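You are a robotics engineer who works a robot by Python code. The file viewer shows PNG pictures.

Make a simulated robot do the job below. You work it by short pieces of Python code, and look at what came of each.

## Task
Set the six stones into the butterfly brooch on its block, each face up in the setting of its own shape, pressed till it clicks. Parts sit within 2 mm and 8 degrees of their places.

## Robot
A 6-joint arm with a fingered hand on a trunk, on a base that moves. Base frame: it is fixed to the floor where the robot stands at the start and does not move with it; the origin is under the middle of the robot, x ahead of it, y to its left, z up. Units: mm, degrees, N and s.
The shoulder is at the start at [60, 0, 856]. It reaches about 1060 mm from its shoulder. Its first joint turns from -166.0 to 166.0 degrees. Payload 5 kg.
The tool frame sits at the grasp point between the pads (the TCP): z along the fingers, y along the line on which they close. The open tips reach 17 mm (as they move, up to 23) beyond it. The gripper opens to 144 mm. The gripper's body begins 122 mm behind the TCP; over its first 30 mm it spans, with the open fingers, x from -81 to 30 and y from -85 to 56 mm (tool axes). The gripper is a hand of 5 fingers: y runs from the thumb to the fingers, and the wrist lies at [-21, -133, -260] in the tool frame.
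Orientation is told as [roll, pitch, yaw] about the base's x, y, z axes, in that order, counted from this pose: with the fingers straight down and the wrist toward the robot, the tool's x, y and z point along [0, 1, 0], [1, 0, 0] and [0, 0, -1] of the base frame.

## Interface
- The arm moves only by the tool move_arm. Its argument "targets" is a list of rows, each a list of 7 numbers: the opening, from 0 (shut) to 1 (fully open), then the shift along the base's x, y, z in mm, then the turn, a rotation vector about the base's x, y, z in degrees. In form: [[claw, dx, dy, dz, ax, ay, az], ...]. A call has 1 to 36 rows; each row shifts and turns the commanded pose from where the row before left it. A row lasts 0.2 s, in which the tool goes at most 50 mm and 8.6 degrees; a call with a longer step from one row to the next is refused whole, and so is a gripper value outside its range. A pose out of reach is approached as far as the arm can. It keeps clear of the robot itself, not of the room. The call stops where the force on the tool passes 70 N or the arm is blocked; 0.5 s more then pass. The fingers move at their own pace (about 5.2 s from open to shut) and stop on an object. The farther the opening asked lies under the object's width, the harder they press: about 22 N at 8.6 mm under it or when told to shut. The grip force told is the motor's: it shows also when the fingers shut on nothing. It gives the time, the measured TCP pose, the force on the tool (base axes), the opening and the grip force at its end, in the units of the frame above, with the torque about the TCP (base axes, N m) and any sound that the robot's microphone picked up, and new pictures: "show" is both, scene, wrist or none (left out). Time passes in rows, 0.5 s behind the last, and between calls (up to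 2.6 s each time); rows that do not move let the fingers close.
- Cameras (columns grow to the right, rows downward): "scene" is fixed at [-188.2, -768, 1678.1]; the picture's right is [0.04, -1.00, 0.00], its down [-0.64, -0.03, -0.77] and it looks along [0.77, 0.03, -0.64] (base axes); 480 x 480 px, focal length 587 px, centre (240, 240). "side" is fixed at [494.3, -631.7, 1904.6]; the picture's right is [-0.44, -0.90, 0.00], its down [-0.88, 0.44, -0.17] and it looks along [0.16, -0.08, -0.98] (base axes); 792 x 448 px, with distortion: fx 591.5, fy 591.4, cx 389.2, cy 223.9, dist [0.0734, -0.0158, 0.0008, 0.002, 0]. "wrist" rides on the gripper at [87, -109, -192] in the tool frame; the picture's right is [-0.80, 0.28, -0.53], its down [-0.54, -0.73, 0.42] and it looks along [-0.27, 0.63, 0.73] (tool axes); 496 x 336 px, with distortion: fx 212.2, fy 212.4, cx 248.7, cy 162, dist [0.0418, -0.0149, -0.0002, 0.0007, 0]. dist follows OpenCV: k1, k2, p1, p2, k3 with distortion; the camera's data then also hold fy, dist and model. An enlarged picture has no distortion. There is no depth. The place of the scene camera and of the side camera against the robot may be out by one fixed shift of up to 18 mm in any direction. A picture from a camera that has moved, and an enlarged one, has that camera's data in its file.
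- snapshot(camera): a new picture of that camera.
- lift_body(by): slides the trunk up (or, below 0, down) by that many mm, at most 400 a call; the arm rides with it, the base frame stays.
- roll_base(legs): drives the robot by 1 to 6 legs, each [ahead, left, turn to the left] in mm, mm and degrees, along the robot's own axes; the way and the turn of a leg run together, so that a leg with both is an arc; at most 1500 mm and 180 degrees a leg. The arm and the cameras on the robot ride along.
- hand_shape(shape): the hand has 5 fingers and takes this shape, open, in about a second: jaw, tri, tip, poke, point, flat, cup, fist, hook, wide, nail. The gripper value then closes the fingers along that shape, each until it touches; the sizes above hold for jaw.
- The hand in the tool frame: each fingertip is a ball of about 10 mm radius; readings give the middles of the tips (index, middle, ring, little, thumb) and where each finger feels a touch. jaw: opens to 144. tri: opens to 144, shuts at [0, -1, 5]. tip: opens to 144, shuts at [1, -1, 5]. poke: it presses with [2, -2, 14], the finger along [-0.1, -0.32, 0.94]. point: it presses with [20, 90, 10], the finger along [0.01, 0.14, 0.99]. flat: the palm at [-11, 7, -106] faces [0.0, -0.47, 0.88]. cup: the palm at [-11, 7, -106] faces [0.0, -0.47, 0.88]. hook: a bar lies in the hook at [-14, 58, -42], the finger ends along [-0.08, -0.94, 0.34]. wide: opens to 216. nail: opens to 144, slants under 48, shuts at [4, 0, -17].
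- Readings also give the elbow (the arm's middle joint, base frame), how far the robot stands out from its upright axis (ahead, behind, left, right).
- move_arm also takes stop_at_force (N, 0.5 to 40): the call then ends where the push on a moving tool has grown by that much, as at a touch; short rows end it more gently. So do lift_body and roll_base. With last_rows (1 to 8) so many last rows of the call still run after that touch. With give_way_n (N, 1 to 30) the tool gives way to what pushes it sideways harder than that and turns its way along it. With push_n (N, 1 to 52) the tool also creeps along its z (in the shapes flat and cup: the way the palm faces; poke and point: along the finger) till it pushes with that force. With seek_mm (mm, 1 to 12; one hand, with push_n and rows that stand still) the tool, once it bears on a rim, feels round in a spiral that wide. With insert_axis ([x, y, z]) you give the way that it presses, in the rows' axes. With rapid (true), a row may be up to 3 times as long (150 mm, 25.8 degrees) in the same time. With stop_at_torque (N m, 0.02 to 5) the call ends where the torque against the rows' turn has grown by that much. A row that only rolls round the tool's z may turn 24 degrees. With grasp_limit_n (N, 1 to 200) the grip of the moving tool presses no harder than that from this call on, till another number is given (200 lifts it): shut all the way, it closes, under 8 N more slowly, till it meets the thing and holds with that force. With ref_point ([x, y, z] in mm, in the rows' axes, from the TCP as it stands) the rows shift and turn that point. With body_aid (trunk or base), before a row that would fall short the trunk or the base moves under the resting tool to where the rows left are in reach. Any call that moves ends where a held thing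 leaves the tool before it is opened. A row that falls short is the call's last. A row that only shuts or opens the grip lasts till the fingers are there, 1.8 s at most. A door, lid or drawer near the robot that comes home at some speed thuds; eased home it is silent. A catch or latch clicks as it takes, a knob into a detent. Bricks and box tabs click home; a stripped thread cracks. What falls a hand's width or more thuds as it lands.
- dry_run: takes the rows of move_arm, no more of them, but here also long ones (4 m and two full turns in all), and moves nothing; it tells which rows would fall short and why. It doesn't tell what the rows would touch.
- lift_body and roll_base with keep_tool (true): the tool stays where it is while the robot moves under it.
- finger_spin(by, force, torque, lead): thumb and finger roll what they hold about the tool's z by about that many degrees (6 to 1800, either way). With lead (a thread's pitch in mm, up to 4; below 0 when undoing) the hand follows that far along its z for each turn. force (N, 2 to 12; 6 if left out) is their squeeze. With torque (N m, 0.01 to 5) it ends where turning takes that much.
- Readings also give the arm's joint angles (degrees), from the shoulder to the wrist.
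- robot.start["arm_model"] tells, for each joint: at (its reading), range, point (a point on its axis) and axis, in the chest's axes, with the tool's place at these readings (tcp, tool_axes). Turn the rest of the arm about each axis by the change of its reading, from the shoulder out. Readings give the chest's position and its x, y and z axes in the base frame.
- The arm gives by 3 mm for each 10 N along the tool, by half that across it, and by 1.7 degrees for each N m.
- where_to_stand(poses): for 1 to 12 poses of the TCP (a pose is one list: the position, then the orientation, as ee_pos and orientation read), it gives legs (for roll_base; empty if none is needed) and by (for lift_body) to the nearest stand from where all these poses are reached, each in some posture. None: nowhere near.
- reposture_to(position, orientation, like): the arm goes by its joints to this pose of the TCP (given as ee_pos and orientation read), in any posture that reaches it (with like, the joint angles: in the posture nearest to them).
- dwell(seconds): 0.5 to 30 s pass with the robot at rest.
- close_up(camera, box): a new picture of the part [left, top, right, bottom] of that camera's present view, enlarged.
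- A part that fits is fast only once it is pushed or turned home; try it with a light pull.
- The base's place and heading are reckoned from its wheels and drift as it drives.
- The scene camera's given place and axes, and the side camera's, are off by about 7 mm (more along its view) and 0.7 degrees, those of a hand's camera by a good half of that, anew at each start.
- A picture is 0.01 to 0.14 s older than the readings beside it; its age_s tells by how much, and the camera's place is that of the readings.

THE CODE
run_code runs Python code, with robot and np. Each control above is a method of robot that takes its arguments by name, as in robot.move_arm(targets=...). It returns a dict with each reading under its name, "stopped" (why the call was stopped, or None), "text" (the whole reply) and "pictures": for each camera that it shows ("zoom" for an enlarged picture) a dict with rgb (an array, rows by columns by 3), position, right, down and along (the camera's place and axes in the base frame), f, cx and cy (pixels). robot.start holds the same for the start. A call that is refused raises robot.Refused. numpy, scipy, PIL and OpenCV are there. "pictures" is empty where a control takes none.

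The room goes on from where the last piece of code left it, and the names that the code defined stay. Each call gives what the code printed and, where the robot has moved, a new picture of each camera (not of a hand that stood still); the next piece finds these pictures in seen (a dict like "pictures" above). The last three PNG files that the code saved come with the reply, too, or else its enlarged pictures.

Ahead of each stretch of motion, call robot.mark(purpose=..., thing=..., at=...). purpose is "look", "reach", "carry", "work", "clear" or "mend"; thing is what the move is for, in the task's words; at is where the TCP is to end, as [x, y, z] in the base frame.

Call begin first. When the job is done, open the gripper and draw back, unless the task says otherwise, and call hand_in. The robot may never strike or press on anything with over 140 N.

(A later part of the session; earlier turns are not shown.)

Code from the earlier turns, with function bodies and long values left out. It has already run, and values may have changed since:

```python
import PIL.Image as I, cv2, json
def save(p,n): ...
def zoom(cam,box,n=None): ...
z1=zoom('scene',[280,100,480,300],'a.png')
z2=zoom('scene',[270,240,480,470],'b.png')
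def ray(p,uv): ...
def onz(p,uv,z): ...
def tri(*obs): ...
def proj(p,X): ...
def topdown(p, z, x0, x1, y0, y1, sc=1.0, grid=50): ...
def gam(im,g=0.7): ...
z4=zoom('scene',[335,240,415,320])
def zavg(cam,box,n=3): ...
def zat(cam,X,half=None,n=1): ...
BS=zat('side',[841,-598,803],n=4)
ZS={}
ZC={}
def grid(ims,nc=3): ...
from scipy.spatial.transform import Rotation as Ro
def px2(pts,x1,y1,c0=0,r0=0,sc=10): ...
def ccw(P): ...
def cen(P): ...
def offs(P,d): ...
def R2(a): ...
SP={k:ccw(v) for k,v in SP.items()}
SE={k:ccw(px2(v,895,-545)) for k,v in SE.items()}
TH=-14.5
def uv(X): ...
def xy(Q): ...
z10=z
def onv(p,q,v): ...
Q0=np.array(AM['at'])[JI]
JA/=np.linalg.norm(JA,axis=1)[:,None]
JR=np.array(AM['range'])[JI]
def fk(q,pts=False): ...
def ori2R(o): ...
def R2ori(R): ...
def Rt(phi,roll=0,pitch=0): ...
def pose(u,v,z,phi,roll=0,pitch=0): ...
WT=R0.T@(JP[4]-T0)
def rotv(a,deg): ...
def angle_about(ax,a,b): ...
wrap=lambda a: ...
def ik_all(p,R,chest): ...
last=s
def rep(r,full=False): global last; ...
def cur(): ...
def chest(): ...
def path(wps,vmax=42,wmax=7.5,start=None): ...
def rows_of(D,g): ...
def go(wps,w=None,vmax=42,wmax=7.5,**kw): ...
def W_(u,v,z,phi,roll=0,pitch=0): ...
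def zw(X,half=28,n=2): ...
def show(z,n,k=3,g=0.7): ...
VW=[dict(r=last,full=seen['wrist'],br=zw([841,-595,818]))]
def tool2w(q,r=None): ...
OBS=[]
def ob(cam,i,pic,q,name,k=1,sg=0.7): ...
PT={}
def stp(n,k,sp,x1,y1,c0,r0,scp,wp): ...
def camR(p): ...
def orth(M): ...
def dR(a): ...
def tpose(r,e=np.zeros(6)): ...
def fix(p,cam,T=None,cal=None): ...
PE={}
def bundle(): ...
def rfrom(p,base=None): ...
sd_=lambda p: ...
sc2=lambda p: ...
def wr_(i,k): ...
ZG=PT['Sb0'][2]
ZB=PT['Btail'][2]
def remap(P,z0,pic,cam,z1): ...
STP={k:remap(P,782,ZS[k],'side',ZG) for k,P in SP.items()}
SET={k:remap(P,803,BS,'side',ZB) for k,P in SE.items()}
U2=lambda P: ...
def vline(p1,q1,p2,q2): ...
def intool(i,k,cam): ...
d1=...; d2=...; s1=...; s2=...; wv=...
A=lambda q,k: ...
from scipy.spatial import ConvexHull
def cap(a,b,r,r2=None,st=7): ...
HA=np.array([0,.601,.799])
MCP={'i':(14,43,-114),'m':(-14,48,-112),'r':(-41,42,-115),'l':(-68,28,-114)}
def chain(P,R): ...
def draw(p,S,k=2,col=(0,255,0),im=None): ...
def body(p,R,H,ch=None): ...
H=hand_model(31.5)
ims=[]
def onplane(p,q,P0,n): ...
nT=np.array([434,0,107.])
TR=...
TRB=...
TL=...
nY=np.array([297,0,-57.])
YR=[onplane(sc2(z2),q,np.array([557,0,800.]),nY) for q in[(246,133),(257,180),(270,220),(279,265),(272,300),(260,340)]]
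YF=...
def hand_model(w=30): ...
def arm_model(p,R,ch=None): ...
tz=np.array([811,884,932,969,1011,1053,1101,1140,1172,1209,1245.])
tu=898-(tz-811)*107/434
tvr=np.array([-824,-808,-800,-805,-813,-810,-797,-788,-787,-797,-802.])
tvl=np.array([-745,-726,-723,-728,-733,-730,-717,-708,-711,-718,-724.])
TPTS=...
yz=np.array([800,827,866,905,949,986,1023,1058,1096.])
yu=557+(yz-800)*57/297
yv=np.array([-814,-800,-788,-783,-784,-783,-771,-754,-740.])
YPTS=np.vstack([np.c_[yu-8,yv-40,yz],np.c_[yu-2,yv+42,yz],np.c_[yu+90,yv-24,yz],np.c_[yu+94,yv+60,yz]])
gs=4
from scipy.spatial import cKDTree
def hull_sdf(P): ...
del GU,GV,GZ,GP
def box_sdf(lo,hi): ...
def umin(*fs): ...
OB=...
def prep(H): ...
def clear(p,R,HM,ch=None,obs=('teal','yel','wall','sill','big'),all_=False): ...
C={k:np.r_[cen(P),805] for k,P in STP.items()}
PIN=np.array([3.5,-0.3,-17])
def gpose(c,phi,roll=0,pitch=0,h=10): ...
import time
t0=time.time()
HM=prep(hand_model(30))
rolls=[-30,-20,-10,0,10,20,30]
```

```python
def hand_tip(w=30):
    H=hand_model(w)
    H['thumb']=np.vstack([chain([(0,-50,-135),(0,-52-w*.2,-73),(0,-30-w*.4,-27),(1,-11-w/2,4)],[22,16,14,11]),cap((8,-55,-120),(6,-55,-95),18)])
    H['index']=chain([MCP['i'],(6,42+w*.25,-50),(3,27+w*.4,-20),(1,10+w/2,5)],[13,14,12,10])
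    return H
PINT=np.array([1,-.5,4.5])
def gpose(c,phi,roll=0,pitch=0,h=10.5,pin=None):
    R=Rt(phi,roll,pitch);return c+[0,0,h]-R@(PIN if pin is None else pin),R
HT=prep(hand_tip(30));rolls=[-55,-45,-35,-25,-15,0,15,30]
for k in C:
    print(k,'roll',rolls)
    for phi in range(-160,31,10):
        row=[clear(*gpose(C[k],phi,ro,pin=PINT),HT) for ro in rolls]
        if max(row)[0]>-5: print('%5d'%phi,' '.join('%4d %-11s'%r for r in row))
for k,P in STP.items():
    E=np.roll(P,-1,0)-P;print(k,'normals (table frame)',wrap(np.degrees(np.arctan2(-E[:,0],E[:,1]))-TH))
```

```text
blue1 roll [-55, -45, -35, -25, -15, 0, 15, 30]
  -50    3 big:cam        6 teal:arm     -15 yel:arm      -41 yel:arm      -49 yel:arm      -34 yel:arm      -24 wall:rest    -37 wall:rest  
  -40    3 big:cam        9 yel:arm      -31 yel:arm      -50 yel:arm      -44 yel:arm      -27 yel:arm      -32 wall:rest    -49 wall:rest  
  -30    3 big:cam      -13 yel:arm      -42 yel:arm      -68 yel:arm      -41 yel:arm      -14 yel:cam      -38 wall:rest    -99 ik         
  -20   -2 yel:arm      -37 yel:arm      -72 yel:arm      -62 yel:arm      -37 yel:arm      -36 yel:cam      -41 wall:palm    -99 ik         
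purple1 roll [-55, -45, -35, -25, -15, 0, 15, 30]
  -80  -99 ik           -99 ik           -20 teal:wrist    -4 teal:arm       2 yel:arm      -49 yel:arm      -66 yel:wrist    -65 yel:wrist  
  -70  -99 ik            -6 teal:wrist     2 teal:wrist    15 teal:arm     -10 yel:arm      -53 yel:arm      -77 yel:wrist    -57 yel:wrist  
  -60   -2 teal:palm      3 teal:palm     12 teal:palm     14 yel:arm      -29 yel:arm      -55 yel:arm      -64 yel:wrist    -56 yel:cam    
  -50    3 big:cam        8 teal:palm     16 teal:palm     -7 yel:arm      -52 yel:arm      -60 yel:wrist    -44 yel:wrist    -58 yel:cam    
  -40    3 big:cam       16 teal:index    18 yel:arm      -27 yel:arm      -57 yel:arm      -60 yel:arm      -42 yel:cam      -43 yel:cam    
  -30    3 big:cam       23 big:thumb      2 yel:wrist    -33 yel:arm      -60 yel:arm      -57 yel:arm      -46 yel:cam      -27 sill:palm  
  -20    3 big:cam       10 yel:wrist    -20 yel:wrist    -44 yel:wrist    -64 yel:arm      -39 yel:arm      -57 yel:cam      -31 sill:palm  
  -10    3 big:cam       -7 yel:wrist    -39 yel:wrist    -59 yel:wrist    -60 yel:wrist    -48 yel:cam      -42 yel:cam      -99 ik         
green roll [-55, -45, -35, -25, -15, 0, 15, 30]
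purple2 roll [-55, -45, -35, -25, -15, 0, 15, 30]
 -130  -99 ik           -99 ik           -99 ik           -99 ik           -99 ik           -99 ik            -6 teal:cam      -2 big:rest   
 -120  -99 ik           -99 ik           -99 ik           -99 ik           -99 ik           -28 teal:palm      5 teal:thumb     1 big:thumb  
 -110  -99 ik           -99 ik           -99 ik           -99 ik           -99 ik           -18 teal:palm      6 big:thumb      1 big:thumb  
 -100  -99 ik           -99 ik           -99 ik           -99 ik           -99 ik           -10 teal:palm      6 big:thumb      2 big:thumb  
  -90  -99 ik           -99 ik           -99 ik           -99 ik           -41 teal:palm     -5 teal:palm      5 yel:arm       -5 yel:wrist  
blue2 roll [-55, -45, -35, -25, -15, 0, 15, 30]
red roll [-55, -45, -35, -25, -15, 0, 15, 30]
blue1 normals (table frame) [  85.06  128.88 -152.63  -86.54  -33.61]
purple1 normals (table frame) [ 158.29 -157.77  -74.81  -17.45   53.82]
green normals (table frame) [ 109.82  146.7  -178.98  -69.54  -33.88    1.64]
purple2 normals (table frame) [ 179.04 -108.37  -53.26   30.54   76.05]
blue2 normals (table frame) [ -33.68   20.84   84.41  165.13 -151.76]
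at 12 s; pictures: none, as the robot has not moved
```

```python
from scipy.optimize import minimize,differential_evolution
def hand_point():
    H=hand_model(30)
    H['thumb']=np.vstack([chain([(0,-50,-135),(0,-55,-75),(-5,-25,-45),(-15,5,-35)],[22,18,16,13]),cap((8,-55,-120),(6,-55,-95),18)])
    H['index']=chain([MCP['i'],(19,78,-58),(20,85,-28),(20,88.6,0)],[14,14,12,10]);return H
def hand_poke():
    H=hand_model(30)
    H['thumb']=np.vstack([chain([(0,-50,-135),(0,-60,-75),(-5,-40,-40),(-15,-10,-35)],[22,18,16,13]),cap((8,-55,-120),(6,-55,-95),18)])
    H['index']=chain([MCP['i'],(9,21,-52),(6,10,-22),(3,1,4.6)],[14,14,12,10]);return H
# teal as sheets
def tshift(z,arr): return np.interp(z,tz,arr)
zs=np.arange(811,1246,3.);cl=[]
for z in zs:
    uf=899-(z-811)*107/434;vr=tshift(z,tvr)+3
    fr=[vr+73,vr+36.5,vr];bk=np.interp(z,[811,880,946,1021,1086,1122,1191,1245],[-803,-809,-821,-819,-805,-800,-808,-817])
    zig=[(uf+104,bk+72),(uf,fr[0]),(uf+104,bk+36),(uf,fr[1]),(uf+104,bk),(uf-3,fr[2])]
    for a,b in zip(zig,zig[1:]): cl.append(np.c_[np.linspace(a,b,36),np.full(36,z)])
TCL=np.vstack(cl);TK=cKDTree(TCL);OB['tealS']=lambda Q:np.minimum(TK.query(Q,distance_upper_bound=150)[0],150)-2.5
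def rake_model(H,tipc,skip=22):
    S,lab=prep(H);m=np.linalg.norm(S[:,:3]-tipc,axis=1)>skip
    return S[m],[l for l,k in zip(lab,m) if k]
OB['floor']=lambda Q:Q[:,2]-806
RK={'point':(hand_point(),np.array([20,88.6,0])),'poke':(hand_poke(),np.array([3,1,4.6])),'tip30i':(hand_tip(30),np.array([1,25,5.])),'tip136i':(hand_tip(136),np.array([1,78,5.]))}
OBSN=('tealS','yel','wall','sill','big','floor')
def rake_clear(a,c,HM,tipc,all_=False,obs=OBSN):
    R=Rt(*a);return clear(c-R@tipc,R,HM,obs=obs,all_=all_)
t0=time.time()
for nm,c in {'red':[911,-772,822.5],'blue2':[888,-858,822.5],'green':[810,-847,822.5],'purple2':[835,-777,822.5]}.items():
    for k,(H_,tc) in RK.items():
        HM_=rake_model(H_,tc,45 if nm=='red' else 22)
        r=differential_evolution(lambda a:-rake_clear(a,xy(c),HM_,tc)[0],[(-150,30),(-70,60),(-70,30)],seed=1,popsize=10,maxiter=22,tol=0,polish=False)
        R=Rt(*r.x);print(nm,k,r.x.round(),rake_clear(r.x,xy(c),HM_,tc,True)[:3],'W',uv(xy(c)-R@tc+R@WT).round())
print(time.time()-t0)
```

```text
red point [-133.   42.   30.] [(1.1, 'tealS:index'), (1.2, 'big:rest'), (26.0, 'floor:rest')] W [ 834. -552. 1076.]
red poke [ 30. -61.  29.] [(-9.4, 'tealS:thumb'), (11.5, 'floor:index'), (18.9, 'big:palm')] W [ 761. -604. 1018.]
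red tip30i [-102.   46.   16.] [(2.3, 'tealS:thumb'), (2.4, 'big:rest'), (2.4, 'floor:rest')] W [ 730. -626. 1027.]
red tip136i [-85.  43.  18.] [(-3.8, 'tealS:index'), (-3.7, 'yel:arm'), (-2.5, 'big:rest')] W [ 702. -644. 1058.]
blue2 point [-94.  29.   3.] [(14.4, 'big:thumb'), (14.4, 'yel:arm'), (14.6, 'tealS:thumb')] W [ 743. -638. 1045.]
blue2 poke [-86.  28. -26.] [(14.4, 'tealS:thumb'), (14.9, 'floor:thumb'), (16.5, 'yel:arm')] W [ 727. -652.  965.]
blue2 tip30i [-88.  21.  -6.] [(0.7, 'floor:thumb'), (0.8, 'tealS:thumb'), (2.5, 'yel:arm')] W [ 764. -679. 1043.]
blue2 tip136i [-96.  41.   4.] [(12.8, 'yel:arm'), (13.1, 'tealS:thumb'), (13.5, 'floor:rest')] W [ 720. -639. 1020.]
green point [-56. -27.  -1.] [(29.5, 'floor:index'), (29.6, 'tealS:palm'), (29.9, 'big:thumb')] W [ 752. -616. 1071.]
green poke [-93.   6. -15.] [(31.8, 'floor:thumb'), (32.3, 'yel:arm'), (33.0, 'tealS:cam')] W [ 771. -646. 1039.]
green tip30i [-146.   41.   25.] [(10.9, 'tealS:cam'), (11.0, 'floor:rest'), (12.1, 'yel:arm')] W [ 758. -653. 1059.]
green tip136i [-43.   6.  24.] [(21.1, 'yel:arm'), (21.5, 'tealS:cam'), (26.1, 'floor:index')] W [ 712. -823. 1147.]
purple2 point [-94.   8.  22.] [(25.2, 'big:thumb'), (25.3, 'tealS:arm'), (25.5, 'yel:arm')] W [ 765. -660. 1139.]
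purple2 poke [-100.   12.    6.] [(19.5, 'big:thumb'), (19.7, 'yel:arm'), (20.4, 'tealS:thumb')] W [ 778. -659. 1090.]
purple2 tip30i [-133.   20.    0.] [(6.6, 'big:thumb'), (6.6, 'tealS:thumb'), (6.7, 'floor:thumb')] W [ 862. -587. 1065.]
purple2 tip136i [-105.   18.   20.] [(25.6, 'big:rest'), (25.6, 'tealS:cam'), (25.7, 'yel:arm')] W [ 765. -640. 1126.]
26.039305925369263
at 12 s; pictures: none, as the robot has not moved
```

```python
t0=time.time()
for phi in(-120,-106,-90,-75,-60,-45,-34,-22):
    out=[]
    for ro in range(-50,31,10):
        best=max((clear(*gpose(xy([u,v_,805]),phi,ro,pin=PINT),HT)[0],u,v_) for u in range(730,831,10) for v_ in(-800,))
        if best[0]>5: out.append((ro,best))
    print(phi,out)
print(time.time()-t0)
```

```text
-120 [(30, (11.2, 810, -800))]
-106 [(30, (14.7, 830, -800))]
-90 [(-20, (5.9, 730, -800)), (-10, (11.7, 760, -800)), (0, (9.5, 810, -800))]
-75 [(-50, (6.6, 730, -800)), (-40, (10.5, 730, -800)), (-30, (22.3, 730, -800)), (-20, (25.8, 750, -800)), (-10, (13.0, 790, -800))]
-60 [(-50, (6.1, 740, -800)), (-40, (14.4, 740, -800)), (-30, (21.1, 740, -800)), (-20, (12.5, 770, -800))]
-45 [(-40, (14.5, 750, -800)), (-30, (18.9, 750, -800))]
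-34 [(-50, (5.8, 760, -800)), (-40, (16.7, 750, -800)), (-30, (8.3, 770, -800))]
-22 [(-50, (8.8, 770, -800)), (-40, (17.4, 760, -800))]
2.0891075134277344
at 12 s; pictures: none, as the robot has not moved
```

```python
def PW(u,v,z,phi,roll=0,pitch=0,pin=None):
    R=Rt(phi,roll,pitch);return xy([u,v,z])-R@(PINT if pin is None else pin),R
OB['tbox']=box_sdf([785,-826,811],[1005,-707,1246]);OB['ybox']=box_sdf([550,-850,800],[708,-684,1097])
def check(wps,HM,obs=('teal','yel','wall','sill','big'),start=None,pin=None,vb=True):
    P,R,D=path(wps,10,2.5,start);pin=PINT if pin is None else pin;worst={}
    for p,r in zip(P,R):
        c=clear(p,r,HM,obs=obs,all_=True)
        if c[0]==-99: print('IK fail',uv(p+r@pin));continue
        for d,l in c:
            k=l.split(':')[0]
            if k not in worst or d<worst[k][0]: worst[k]=(d,l,uv(p+r@pin).round())
    if vb:
        for k in sorted(worst.values(),key=lambda x:x[0])[:4]: print('   ',k)
    return worst
def pinch_geom(P,phi,lat=0,r=8.8):
    # balls (radius r at girdle-top height) closing along phi on polygon P (table frame); returns centre, gap, contact angles
    c=cen(P);y=np.array([np.cos(np.radians(phi)),np.sin(np.radians(phi))]);x=np.array([-y[1],y[0]]);out=[]
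    E=np.roll(P,-1,0)-P
    for sg in(1,-1):
        for t in np.arange(40,0,-0.05):
            q=c+x*lat+sg*t*y;f=np.clip(((q-P)*E).sum(1)/(E*E).sum(1),0,1);N=P+E*f[:,None];d=np.linalg.norm(N-q,axis=1);i=d.argmin()
            if d[i]<=r: n=(q-N[i])/d[i];out.append((t,np.degrees(np.arctan2(sg*n@x,sg*n@y)),i,f[i]*np.linalg.norm(E[i]),(1-f[i])*np.linalg.norm(E[i])));break
    return c+x*lat+y*(out[0][0]-out[1][0])/2,out[0][0]+out[1][0]-20.8,np.array(out)[:,1:].round(1).tolist()
for phi in(-20,-25,-30):
    for lat in(-2,0,2): print(phi,lat,*pinch_geom(U2(STP['purple1']),phi,lat))
HT=prep(hand_tip(30))
wp=[PW(752,-650,885,-35,-42),PW(750,-745,868,-27,-45),PW(751,-815,832,-24,-45),PW(751,-818,815.5,-24,-45)]
check(wp,HT)
P,R,D=path(wp,12,3)
for p,r in list(zip(P,R))[::2]: print(uv(p+r@PINT).round(),clear(p,r,HT,obs=('tbox',)),clear(p,r,HT,obs=('ybox',)),ik_all(p,r,chest())[1].round())
```

```text
-20 -2 [ 750.49 -820.06] 13.950000000002571 [[2.6, 3.0, 4.4, 9.8], [-1.7, 0.0, 14.4, 1.7]]
-20 0 [ 751.15 -818.17] 13.80000000000258 [[2.6, 3.0, 6.4, 7.8], [-1.7, 0.0, 12.4, 3.7]]
-20 2 [ 751.84 -816.29] 13.700000000002586 [[2.6, 3.0, 8.4, 5.8], [-1.7, 0.0, 10.4, 5.7]]
-25 -2 [ 750.55 -820.11] 14.15000000000256 [[7.6, 3.0, 2.9, 11.3], [3.3, 0.0, 12.9, 3.2]]
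-25 0 [ 751.22 -818.21] 13.950000000002571 [[7.6, 3.0, 4.9, 9.3], [3.3, 0.0, 10.9, 5.2]]
-25 2 [ 751.88 -816.32] 13.850000000002577 [[7.6, 3.0, 6.9, 7.3], [3.3, 0.0, 8.9, 7.2]]
-30 -2 [ 750.58 -820.17] 14.600000000002535 [[12.6, 3.0, 1.3, 12.9], [8.3, 0.0, 11.4, 4.7]]
-30 0 [ 751.28 -818.26] 14.400000000002546 [[12.6, 3.0, 3.3, 10.9], [8.3, 0.0, 9.4, 6.7]]
-30 2 [ 751.95 -816.34] 14.250000000002554 [[12.6, 3.0, 5.4, 8.8], [8.3, 0.0, 7.4, 8.7]]
    (16.4, 'yel:wrist', array([ 751., -815.,  832.]))
    (18.4, 'big:thumb', array([ 750., -728.,  872.]))
    (20.9, 'teal:rest', array([ 750., -766.,  862.]))
    (100.1, 'sill:rest', array([ 751., -818.,  816.]))
[ 768. -568.  904.] (76.5, 'tbox:index') (67.5, 'ybox:rest') [ 32.  27.  95. -63.  68.  83.]
[ 768. -568.  904.] (75.8, 'tbox:index') (66.2, 'ybox:rest') [ 32.  27.  95. -63.  68.  79.]
[ 766. -569.  903.] (75.3, 'tbox:index') (66.4, 'ybox:rest') [ 32.  28.  93. -63.  69.  72.]
[ 765. -570.  903.] (75.4, 'tbox:index') (68.6, 'ybox:rest') [ 32.  28.  93. -64.  69.  67.]
[ 763. -572.  902.] (75.7, 'tbox:index') (65.6, 'ybox:rest') [ 32.  29.  92. -65.  69.  62.]
[ 762. -575.  902.] (76.0, 'tbox:index') (62.4, 'ybox:rest') [ 31.  30.  92. -66.  69.  57.]
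[ 761. -579.  901.] (75.0, 'tbox:rest') (60.0, 'ybox:rest') [ 31.  30.  92. -68.  68.  54.]
[ 760. -583.  900.] (73.4, 'tbox:rest') (58.4, 'ybox:rest') [ 31.  30.  92. -70.  68.  51.]
[ 759. -588.  899.] (71.6, 'tbox:rest') (57.3, 'ybox:rest') [ 31.  30.  93. -72.  67.  48.]
[ 757. -594.  897.] (68.1, 'tbox:rest') (56.6, 'ybox:rest') [ 31.  31.  94. -74.  65.  46.]
[ 757. -599.  896.] (64.3, 'tbox:rest') (56.1, 'ybox:rest') [ 31.  31.  95. -76.  64.  45.]
[ 756. -606.  895.] (60.3, 'tbox:rest') (55.5, 'ybox:rest') [ 31.  31.  96. -78.  62.  44.]
[ 755. -613.  893.] (56.1, 'tbox:rest') (54.8, 'ybox:rest') [ 31.  30.  97. -80.  60.  44.]
[ 754. -620.  892.] (51.6, 'tbox:rest') (53.9, 'ybox:rest') [ 31.  30.  98. -82.  59.  44.]
[ 754. -627.  890.] (46.7, 'tbox:rest') (52.8, 'ybox:rest') [ 32.  30.  99. -85.  57.  44.]
[ 753. -635.  888.] (40.7, 'tbox:rest') (51.6, 'ybox:rest') [ 32.  30. 100. -87.  55.  44.]
[ 752. -644.  886.] (34.5, 'tbox:rest') (49.7, 'ybox:rest') [ 33.  30. 101. -89.  53.  45.]
[ 752. -652.  885.] (27.7, 'tbox:rest') (40.9, 'ybox:thumb') [ 34.  30. 102. -91.  51.  46.]
[ 751. -665.  882.] (17.1, 'tbox:rest') (28.6, 'ybox:thumb') [ 35.  30. 102. -93.  49.  47.]
[ 751. -683.  880.] (1.9, 'tbox:rest') (14.8, 'ybox:thumb') [ 37.  31. 102. -96.  46.  47.]
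[ 750. -703.  877.] (-15.2, 'tbox:rest') (7.6, 'ybox:thumb') [ 39.  32. 102. -98.  44.  48.]
[ 750. -723.  873.] (-27.8, 'tbox:rest') (1.7, 'ybox:thumb') [  41.   33.  101. -100.   41.   49.]
[ 750. -742.  869.] (-37.2, 'tbox:index') (0.3, 'ybox:thumb') [  43.   34.  100. -101.   39.   50.]
[ 750. -759.  864.] (-44.3, 'tbox:index') (-1.5, 'ybox:thumb') [  45.   35.   98. -103.   37.   50.]
[ 750. -779.  857.] (-47.5, 'tbox:index') (-2.4, 'ybox:thumb') [  47.   37.   97. -104.   34.   51.]
[ 751. -797.  849.] (-52.2, 'tbox:index') (-3.1, 'ybox:thumb') [  48.   39.   95. -106.   32.   52.]
[ 751. -810.  839.] (-54.5, 'tbox:index') (-4.5, 'ybox:wrist') [  50.   41.   93. -107.   31.   54.]
[ 751. -816.  827.] (-55.2, 'tbox:index') (-9.7, 'ybox:wrist') [  50.   42.   92. -110.   30.   56.]
[ 751. -818.  816.] (-56.6, 'tbox:index') (-10.9, 'ybox:wrist') [  50.   44.   92. -112.   31.   58.]
at 12 s; pictures: none, as the robot has not moved
```

```python
def edges_ref():
    return [zoom('scene',[350,105,435,190]),zoom('scene',[300,235,385,320]),zoom('side',[560,30,690,140])]
REF=edges_ref()
def moved():
    out=[]
    for a,b in zip(REF,edges_ref()):
        f=lambda z:cv2.GaussianBlur((z['rgb'][...,0].astype('float32')-z['rgb'][...,2]),(0,0),1)
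        out.append(np.round(cv2.phaseCorrelate(f(a),f(b))[0],1).tolist())
    print('sculpture shift px',out)
def mark(p,t,at): robot.mark(purpose=p,thing=t,at=[float(x) for x in at])
mark('reach','purple lower-wing stone',PW(751,-818,815.5,-23,-45)[0])
rep(robot.hand_shape(shape='tip'))
go([PW(751,-672,882,-28,-45)],w=27);print(last['fingertips'])
go([PW(751,-697,878,-26,-45)],stop_at_force=3);print(last['fingertips']);moved()
```

```text
t 12.8 stop None | uv [ 767.4  -568.16  907.8 ] phi -95.4 ori [-0.2, 0.0, -109.9] F [-0.7, -0.2, -0.9] w 132.0 gf 0.0
t 15.7 stop None | uv [ 754.68 -671.53  885.3 ] phi -27.6 ori [-44.7, 0.0, -42.1] F [-0.2, 0.1, -0.2] w 24.7 gf 0.0
    {"joints allow a turn about the tool's z of": [130.0, -20.0]}
[[0.6, 23.1, 6.4], [-13.3, -5.2, -67.3], [-36.2, -9.7, -77.7], [-52.2, -11.5, -87.0], [-0.2, -24.4, 4.3]]
t 17.2 stop None | uv [ 754.05 -693.08  880.5 ] phi -26.4 ori [-45.0, 0.1, -40.9] F [-0.3, -0.2, 0.2] w 29.1 gf 0.1
    {"joints allow a turn about the tool's z of": [140.0, -20.0]}
[[6.0, 22.3, 6.1], [-16.9, -4.6, -65.6], [-36.2, -9.7, -77.7], [-52.2, -11.5, -87.0], [-0.2, -24.4, 4.3]]
sculpture shift px [[-0.0, 0.0], [-0.0, -0.0], [0.0, -0.0]]
at 17 s; pictures: scene, wrist, side, 128_zoom.png, 129_zoom.png, 130_zoom.png
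```

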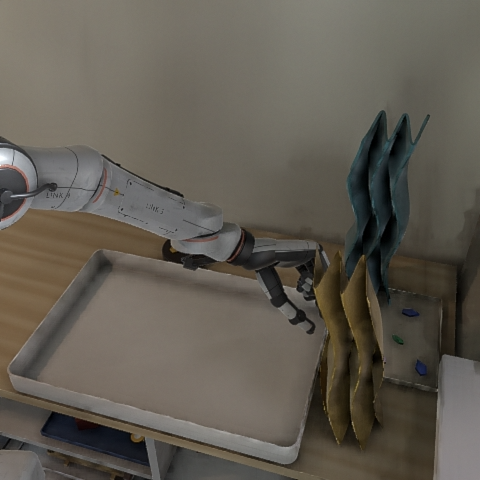

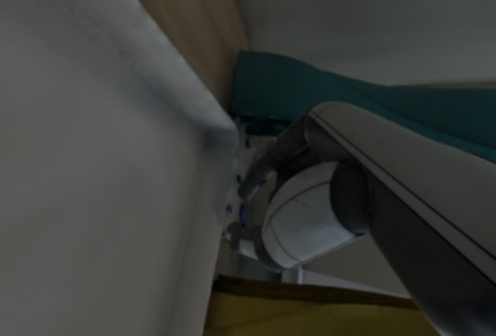

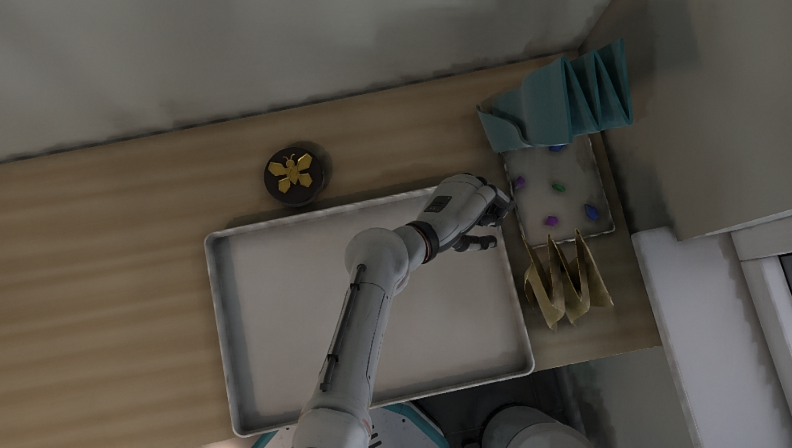

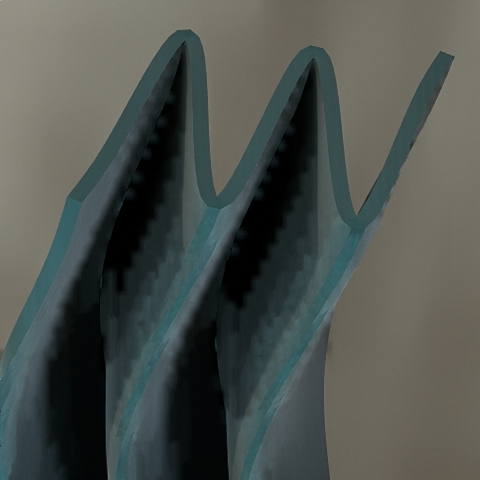

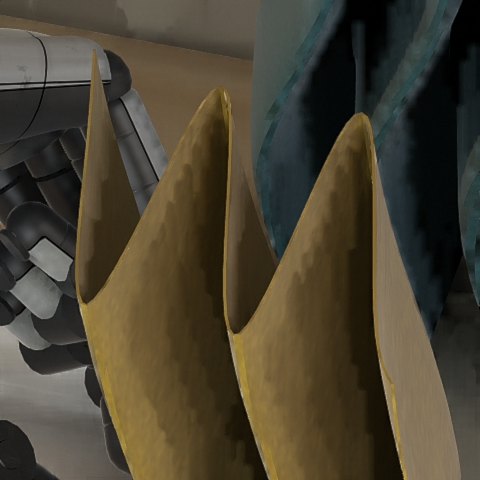

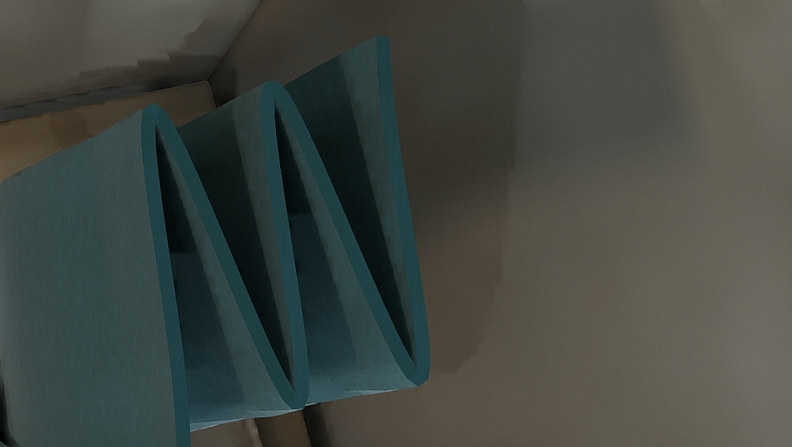

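```python
print(last['text'])
v=dict(r0=last,full=robot.snapshot(camera='wrist')['pictures']['wrist']);v['r']=rfrom(v['full']);print(uv(v['r']['ee_pos']),v['r']['orientation'])
v['hd']=zavg('side',[400,165,560,255],2);v['tips']=zavg('wrist',[175,165,295,250],3);v['foot']=zavg('wrist',[205,100,288,156],4)
S=body(*cur(),hand_tip(26));I.fromarray(draw(sd_(v['hd']),S,2)).save('a.png');show(v['tips'],'b.png',3,.45);show(v['foot'],'c.png',3,.4)
```

```text
clock: 17.2
ee_pos: [556.5, -859.8, 880.5]
orientation: [-45.0, 0.1, -40.9]
wrist_force: [-0.3, -0.2, 0.2]
moment: [0.02, -0.03, 0.01]
gripper_width: 29.1
gripper_force: 0.1
shape: tip
fingertips: [[6.0, 22.3, 6.1], [-16.9, -4.6, -65.6], [-36.2, -9.7, -77.7], [-52.2, -11.5, -87.0], [-0.2, -24.4, 4.3]]
joint angles: [38.6, 30.5, 0.0, 104.0, -101.0, 42.0, 50.4]
elbow: [312.6, -444.3, 1339.6]
joints allow a turn about the tool's z of: [140.0, -20.0]
trunk travel left (down, up): [-465.0, 125.0]
robot x, y, heading: [91.0, -317.5, -0.0]
stands out: [577.0, 319.0, 319.0, 588.0]
chest position: [88.9, -312.5, 1054.2]
chest axes: [[1.0, 0.0021, -0.0009], [-0.0021, 1.0, 0.0008], [0.0009, -0.0008, 1.0]]
[ 753.38 -691.9   882.61] [np.float64(-45.04587740642595), np.float64(0.19402872890655737), np.float64(-40.96599734945773)]
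at 17 s; pictures: a.png, b.png, c.png
```

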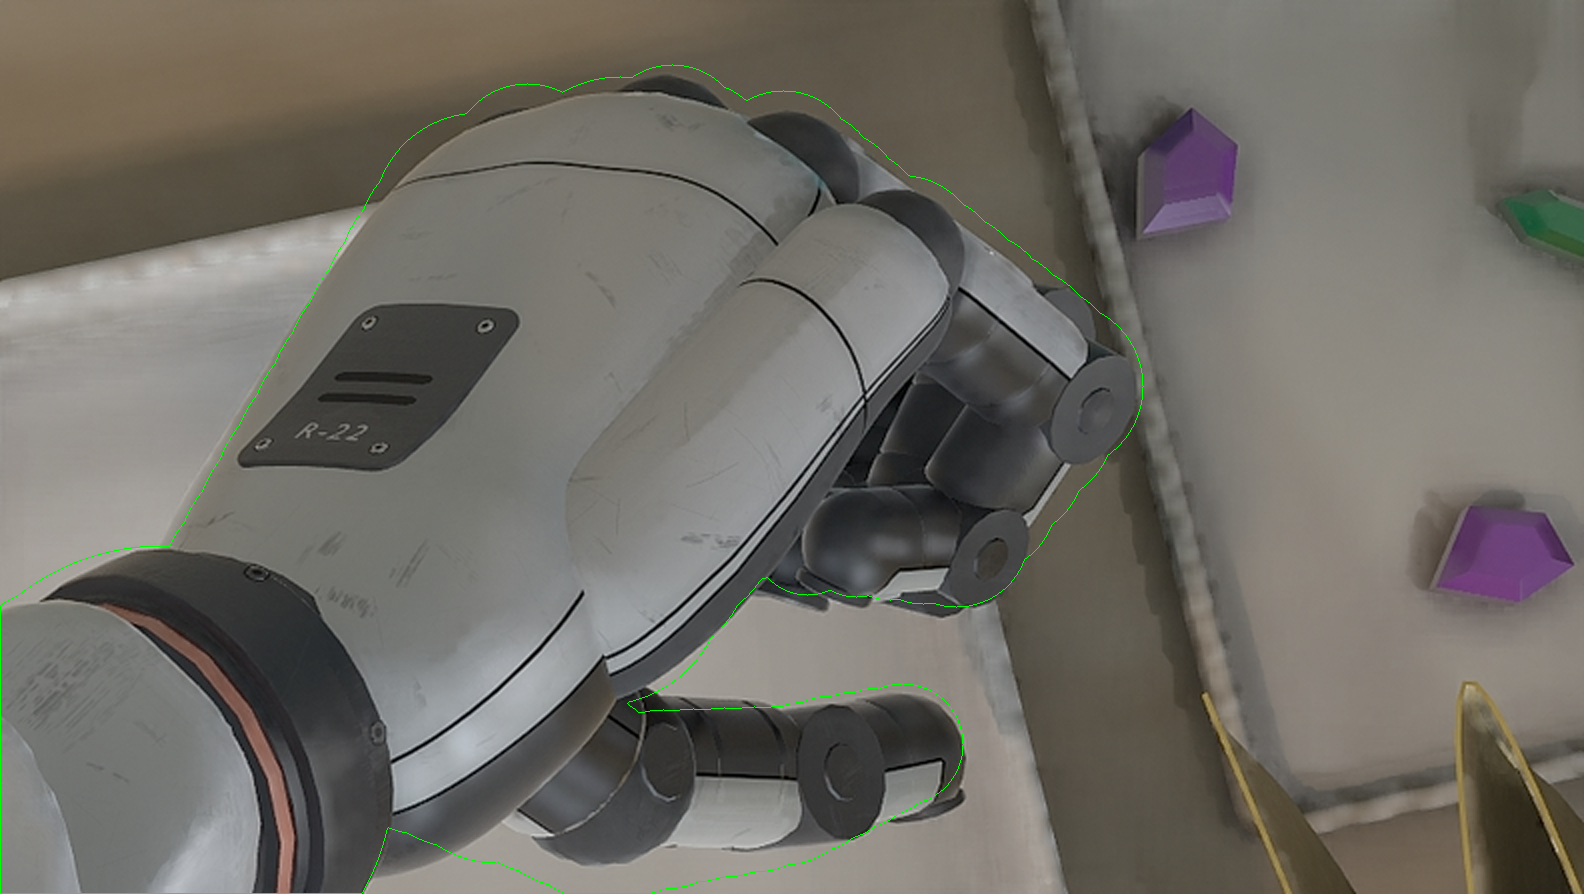

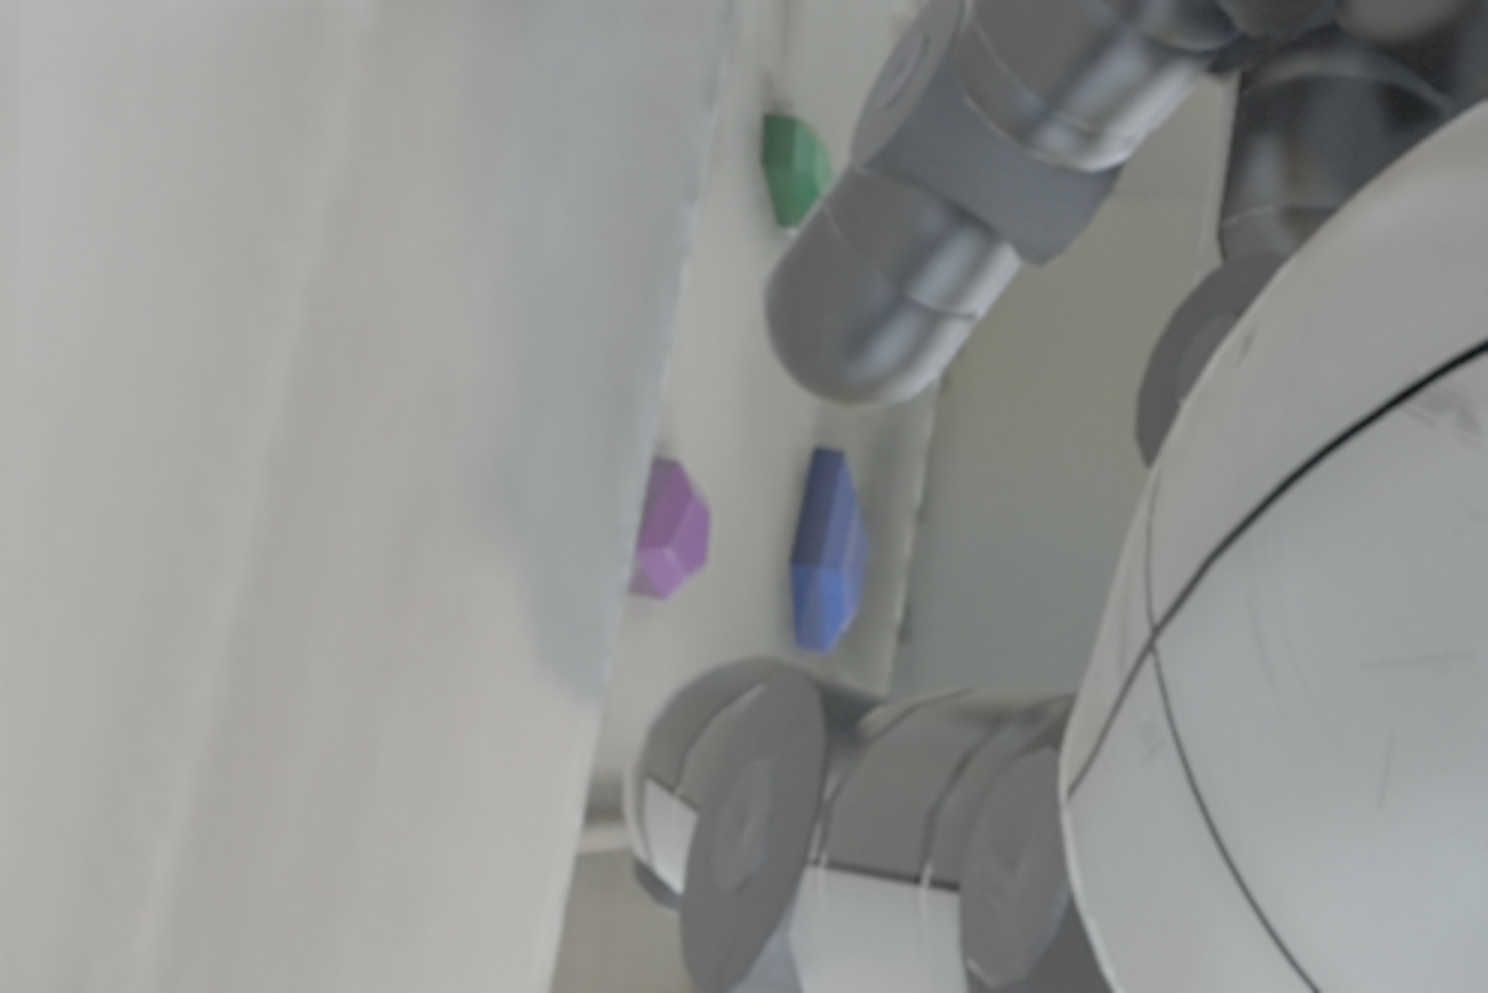

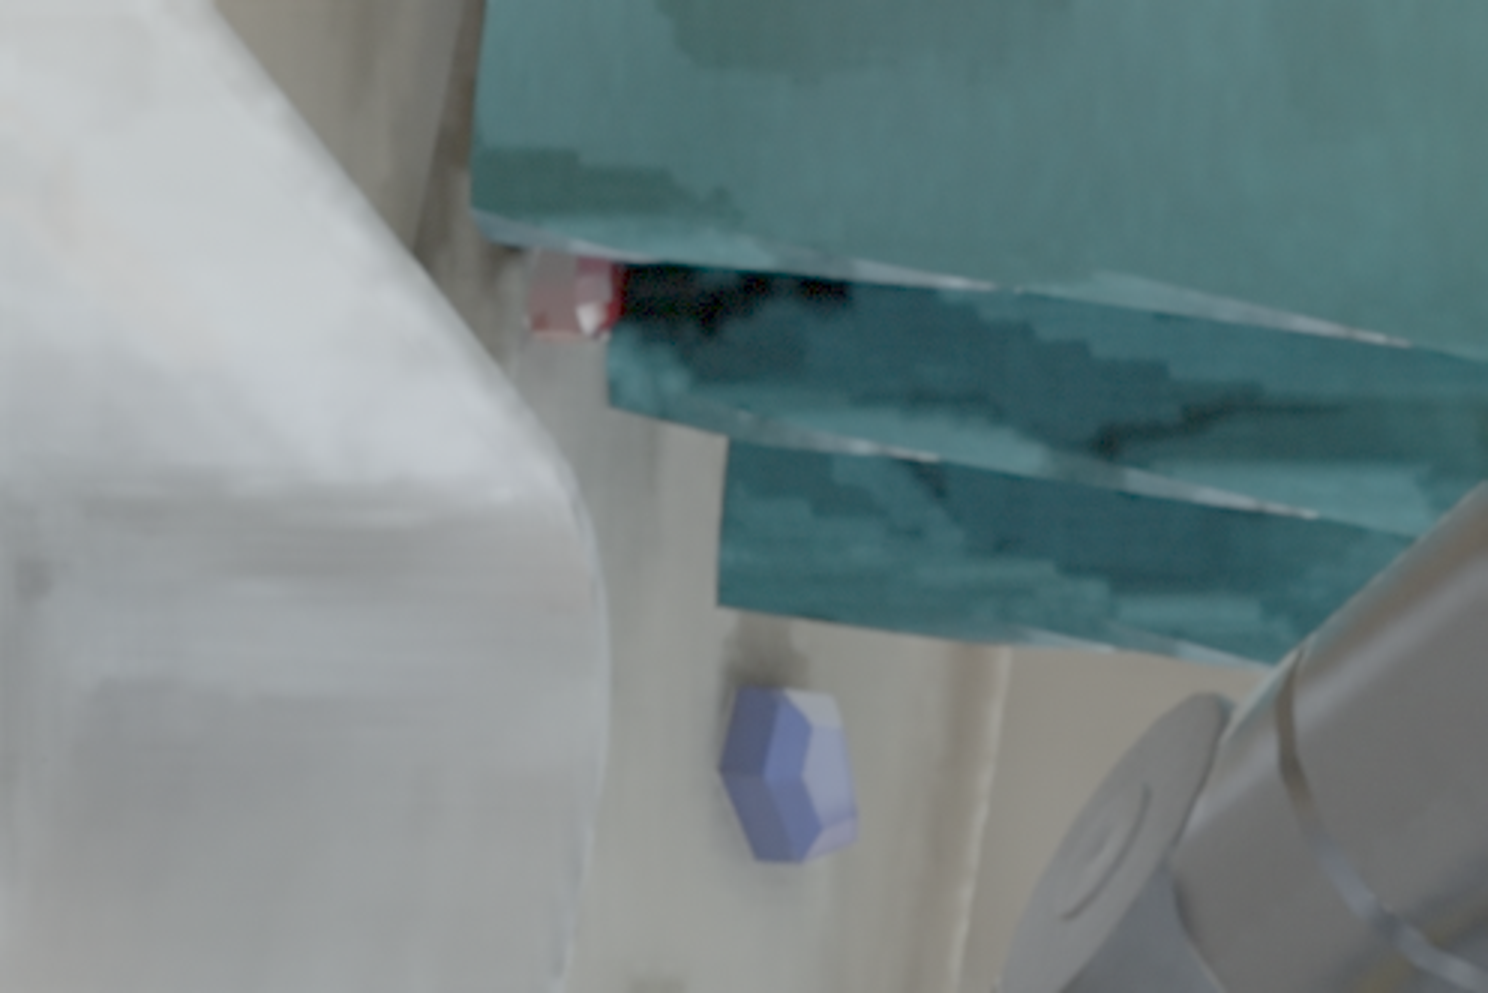

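```python
VW.append(v)
# use mean of the two noisy pose readings
for w_ in VW:
    k=[k for k in w_ if k in('br','st','tips')][0];r1=rfrom(w_[k],w_['r0']);r1['ee_pos']=list((np.array(r1['ee_pos'])+w_['r0']['ee_pos'])/2);r1['orientation']=list((np.array(r1['orientation'])+w_['r0']['orientation'])/2);w_['r']=r1
for j,q in enumerate([(486,326),(378,447),(264,442),(369,322)]): ob('side',3,v['hd'],q,'H%d'%j,2,.5)
ob('wrist',3,v['tips'],(843,450),'Sb0',3,1.2);ob('wrist',3,v['tips'],(826,568),'Sb4',3,1.5);ob('wrist',3,v['foot'],(766,778),'Sc0',3,1.2);ob('wrist',3,v['foot'],(800,863),'Sc1',3,1.2)
PT['Xf3']=xy([895,-821,811]);ob('wrist',3,v['foot'],(717,605),'Xf3',3,1);ob('scene',None,z4,(646,788),'Xf3',2,1)
PT['Xf2']=xy([901,-785,811]);ob('wrist',3,v['foot'],(610,406),'Xf2',3,2);ob('wrist',1,VW[1]['foot'],(812,730),'Xf2',3,2)
PT['Xfl']=xy([895,-850,805]);ob('wrist',3,v['foot'],(720,772),'Xfl',3,1);ob('scene',None,ZC['blue2'],proj(ZC['blue2'],[*px2([(564,833)],693,-1060,500,500)[0],782])[0],'Xfl')
bundle()
for n in PT:
    if n[0] in 'HX' or n in('Btail','BUL3','BUR3','Sb0','Sp0','Sg0','Sq0','Sc0'): print(n,PT[n] if n[0]=='H' else uv(PT[n]))
t=intool(3,'tips','wrist');print(proj(t,[[6,22.3,6.1],[.6,23.1,6.4],[-.2,-24.4,4.3]])*3)
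def circ(c,r,z,n=24): a=np.linspace(0,2*np.pi,n+1);return xy(np.c_[c[0]+r*np.cos(a),c[1]+r*np.sin(a),np.full(n+1,z)])
def overlay(p,polys,c,half=60,k=6,g=.45):
    q=proj(p,c)[0];M=np.array([[k,0,-k*(q[0]-half)],[0,k,-k*(q[1]-half)]])
    im=cv2.warpAffine(gam(p['rgb'],g),M,(int(2*half*k),int(2*half*k)),flags=cv2.INTER_CUBIC)
    for i,P in enumerate(polys): cv2.polylines(im,[np.round((proj(p,P)@M[:,:2].T+M[:,2])*16).astype('int32')],True,[(0,255,0),(255,255,0),(0,255,255),(255,0,0)][i%4],1,cv2.LINE_AA,4)
    return im
rc=[911,-775]
pol=[circ(rc,5.9,805),circ(rc,5.9,810.3),circ(rc,3.4,812.3)]
I.fromarray(np.hstack([overlay(wr_(3,'foot'),pol,xy([*rc,808]),45,8),overlay(wr_(1,'foot'),pol,xy([*rc,808]),30,12)])).save('a.png')
```

```text
out wrist 0 BUL2 [-2.41 -1.37]
  out wrist 0 BLL3 [2.62 3.41]
  out side 2 H0 [0.64 2.75]
  out side 2 H1 [-2.33 -1.69]
  out scene 2 H0 [ 2.04 16.02]
  out scene 2 H1 [-1.4  -3.38]
  out scene 2 H2 [-0.45 -4.01]
  out side 3 H0 [-95.47   1.23]
  out side 3 H1 [  96.3  -125.27]
  out side 3 H2 [102.5   -0.94]
  out side 3 H3 [-108.15  114.25]
cost 1370.1688918479401 201
{'side': array([-11.2 ,  11.08,   8.91,   0.16,   0.29,   0.16]), 'scene': array([-14.69,  13.32,  14.15,   0.36,  -0.29,   0.16]), 'wrist': array([ 1.34,  2.37,  1.38, -0.02, -0.2 ,  0.38])}
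[[ 0.26 -0.2   0.18 -0.03 -0.07 -0.  ]
 [-0.25  0.17  0.01  0.03 -0.   -0.02]
 [ 0.04 -0.08  0.05 -0.02 -0.04  0.06]
 [-0.03  0.09 -0.27 -0.04  0.03 -0.08]]
BUL3 [ 953.   -315.07  832.14]
BUR3 [ 957.23 -400.16  832.16]
Btail [ 912.5  -359.62  832.14]
Sb0 [ 770.37 -887.26  810.1 ]
Sp0 [ 756.93 -828.46  810.13]
Sg0 [ 802.53 -859.24  810.1 ]
Sq0 [ 841.49 -770.61  810.1 ]
Sc0 [ 885.62 -848.63  810.09]
H0 [  -4.98   -0.26 -155.3 ]
H1 [ -29.6    -1.44 -163.24]
H2 [ -29.8   -26.71 -180.4 ]
H3 [  -5.74  -26.28 -178.47]
Hth [  3.41 -27.04 -18.39]
Hix [  3.48  25.91 -16.24]
Xtb [1003.62 -731.73  810.78]
Xtf [ 786.15 -726.28 1245.55]
Xtk [ 890.23 -745.77 1246.15]
Xyt [ 706.94 -684.91 1095.15]
Xf3 [ 894.52 -820.79  811.58]
Xf2 [ 900.76 -785.8   810.59]
Xfl [ 885.68 -848.61  804.43]
[[862.63 313.07]
 [906.76 334.51]
 [777.   778.63]]
at 17 s; pictures: a.png
```

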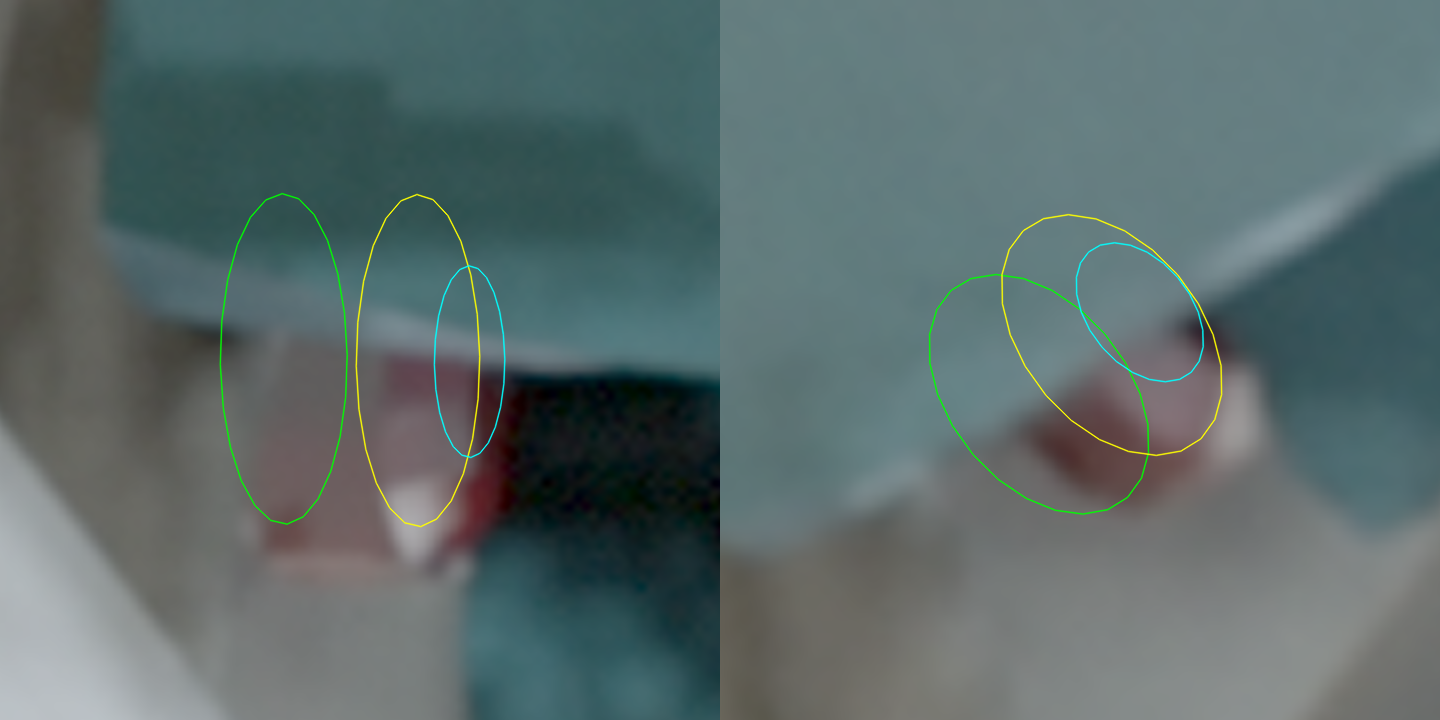

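```python
OBS[:]=[o for o in OBS if not(o[1]==3 and o[4][0]=='H')]
for j,q in enumerate([(369,322),(486,326),(378,447),(264,442)]): ob('side',3,VW[3]['hd'],q,'H%d'%j,2,.5)
bundle()
def refresh():
    global ZG,ZB,STP,SET
    ZG=PT['Sb0'][2];ZB=PT['Btail'][2]
    STP={k:remap(P,782,ZS[k],'side',ZG) for k,P in SP.items()}
    STP['blue2']=remap(SP['blue2']-[-1.4,2.2],782,ZC['blue2'],'scene',ZG)
    SET={k:remap(P,803,BS,'side',ZB) for k,P in SE.items()}
    print(ZG,ZB,{k:U2(cen(P)) for k,P in STP.items()})
refresh();ZF=ZG-5.5
def tips(r=None):
    f=np.array((r or last)['fingertips']);return f[0],f[4]
def pframe(gap=None,tp=None):
    i,t=tp or tips();d=i-t
    if gap is not None: d=np.array([d[0],gap+20.8,d[2]])
    d=d/np.linalg.norm(d);a=np.cross([0,1,0],d)
    return (i+t)/2,Ro.from_rotvec(a/max(np.linalg.norm(a),1e-9)*np.arccos(d[1])).as_matrix()
def PP(u,v,z,phi,roll=0,pitch=0,pf=None):
    m,Q=pf or pframe();R=Rt(phi,roll,pitch)@Q.T;return xy([u,v,z])-R@m,R
def tipsw(r=None): return [uv(tool2w(t,r)) for t in tips(r)]
c,gap,ang=pinch_geom(U2(STP['purple1']),-21,0.5);print(c,gap,ang)
pf=pframe(14)
for ro in(-45,-42,-39):
    print(ro);check([PP(750,-745,872,-23,ro,pf=pf),PP(c[0],c[1]+3,832,-21,ro,pf=pf),PP(*c,815.5,-21,ro,pf=pf)],HT)
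```

```text
out wrist 0 BUL2 [-2.39 -1.3 ]
  out wrist 0 BLL3 [2.67 3.44]
cost 52.81437630210132 201
{'side': array([-11.53,  12.21,   7.08,   0.1 ,   0.24,   0.12]), 'scene': array([-14.72,  14.25,  10.72,   0.3 ,  -0.41,   0.16]), 'wrist': array([ 1.27,  2.48,  1.8 , -0.04, -0.18,  0.39])}
[[ 0.25 -0.22  0.14 -0.04 -0.05 -0.01]
 [-0.03  0.29  0.1   0.03  0.04 -0.05]
 [-0.   -0.2  -0.25 -0.03 -0.04  0.04]
 [-0.19  0.11 -0.   -0.01  0.   -0.02]]
810.3706111344055 832.0025794573871 {'blue1': array([ 752.56, -894.84]), 'purple1': array([ 750.93, -818.35]), 'green': array([ 810.31, -847.03]), 'purple2': array([ 835.17, -777.33]), 'blue2': array([ 891.32, -863.4 ])}
[ 751.21 -817.92] 13.80000000000258 [[3.6, 3.0, 6.6, 7.6], [-0.7, 0.0, 11.6, 4.5]]
-45
    (9.5, 'yel:palm', array([ 751., -811.,  842.]))
    (15.8, 'big:thumb', array([ 751., -819.,  817.]))
    (28.5, 'teal:index', array([ 750., -779.,  864.]))
    (93.7, 'sill:rest', array([ 751., -819.,  817.]))
-42
    (4.9, 'yel:palm', array([ 751., -805.,  849.]))
    (18.6, 'big:thumb', array([ 750., -734.,  875.]))
    (28.3, 'teal:index', array([ 750., -779.,  864.]))
    (88.8, 'sill:rest', array([ 751., -819.,  817.]))
-39
    (0.3, 'yel:palm', array([ 751., -797.,  854.]))
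    (18.6, 'big:thumb', array([ 750., -733.,  875.]))
    (28.4, 'teal:index', array([ 750., -779.,  864.]))
    (84.1, 'sill:rest', array([ 751., -819.,  817.]))
at 17 s; pictures: none, as the robot has not moved
```

```python
c,gap,ang=pinch_geom(U2(STP['purple1']),-25,0.7);print(c,gap,ang)
wp=[PP(751,-745,872,-26,-45,pf=pf),PP(c[0],c[1],828,-25,-45,pf=pf)]
check(wp,HT)
go(wp,stop_at_force=4);print(last['fingertips'],tipsw())
def view(**kw):
    v=dict(r0=last,full=robot.snapshot(camera='wrist')['pictures']['wrist']);r1=rfrom(v['full'])
    r1['ee_pos']=list((np.array(r1['ee_pos'])+last['ee_pos'])/2);r1['orientation']=list(R2ori(orth(ori2R(r1['orientation'])+ori2R(last['orientation']))));v['r']=r1
    v['tips']=zavg('wrist',[190,178,278,238],3)
    return v
def prism(P,z0,h=5.5): return [np.c_[P,np.full(len(P),z0)],np.c_[P,np.full(len(P),z0+h)]]
v=view();p=fix(v['tips'],'wrist',tpose(v['r']))
I.fromarray(overlay(p,prism(STP['purple1'],ZF),[*cen(STP['purple1']),815],165,3)).save('a.png')
v['hd']=zavg('side',[440,140,640,260],1);show(v['hd'],'b.png',1.5,.55);moved()
```

```text
[ 751.32 -817.76] 13.900000000002574 [[7.6, 3.0, 5.6, 8.6], [3.3, 0.0, 10.2, 5.9]]
    (18.5, 'big:thumb', array([ 751., -735.,  875.]))
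    (19.0, 'yel:palm', array([ 751., -816.,  833.]))
    (23.7, 'teal:index', array([ 751., -778.,  863.]))
    (93.3, 'sill:rest', array([ 751., -819.,  830.]))
t 23.1 stop None | uv [ 751.47 -817.69  835.4 ] phi -29.9 ori [-45.0, -9.3, -44.4] F [-0.1, -0.4, 0.4] w 32.7 gf 0.1
    {"joints allow a turn about the tool's z of": [110.0, -20.0]}
[[9.6, 23.4, 5.3], [-21.1, -4.6, -66.9], [-37.9, -10.6, -78.6], [-52.8, -11.6, -87.2], [-0.2, -24.4, 4.3]] [array([ 774.48, -827.42,  828.78]), array([ 729.42, -808.68,  828.6 ])]
sculpture shift px [[-0.0, 0.0], [-0.0, -0.0], [-0.0, 0.0]]
at 23 s; pictures: scene, wrist, side, a.png, b.png
```

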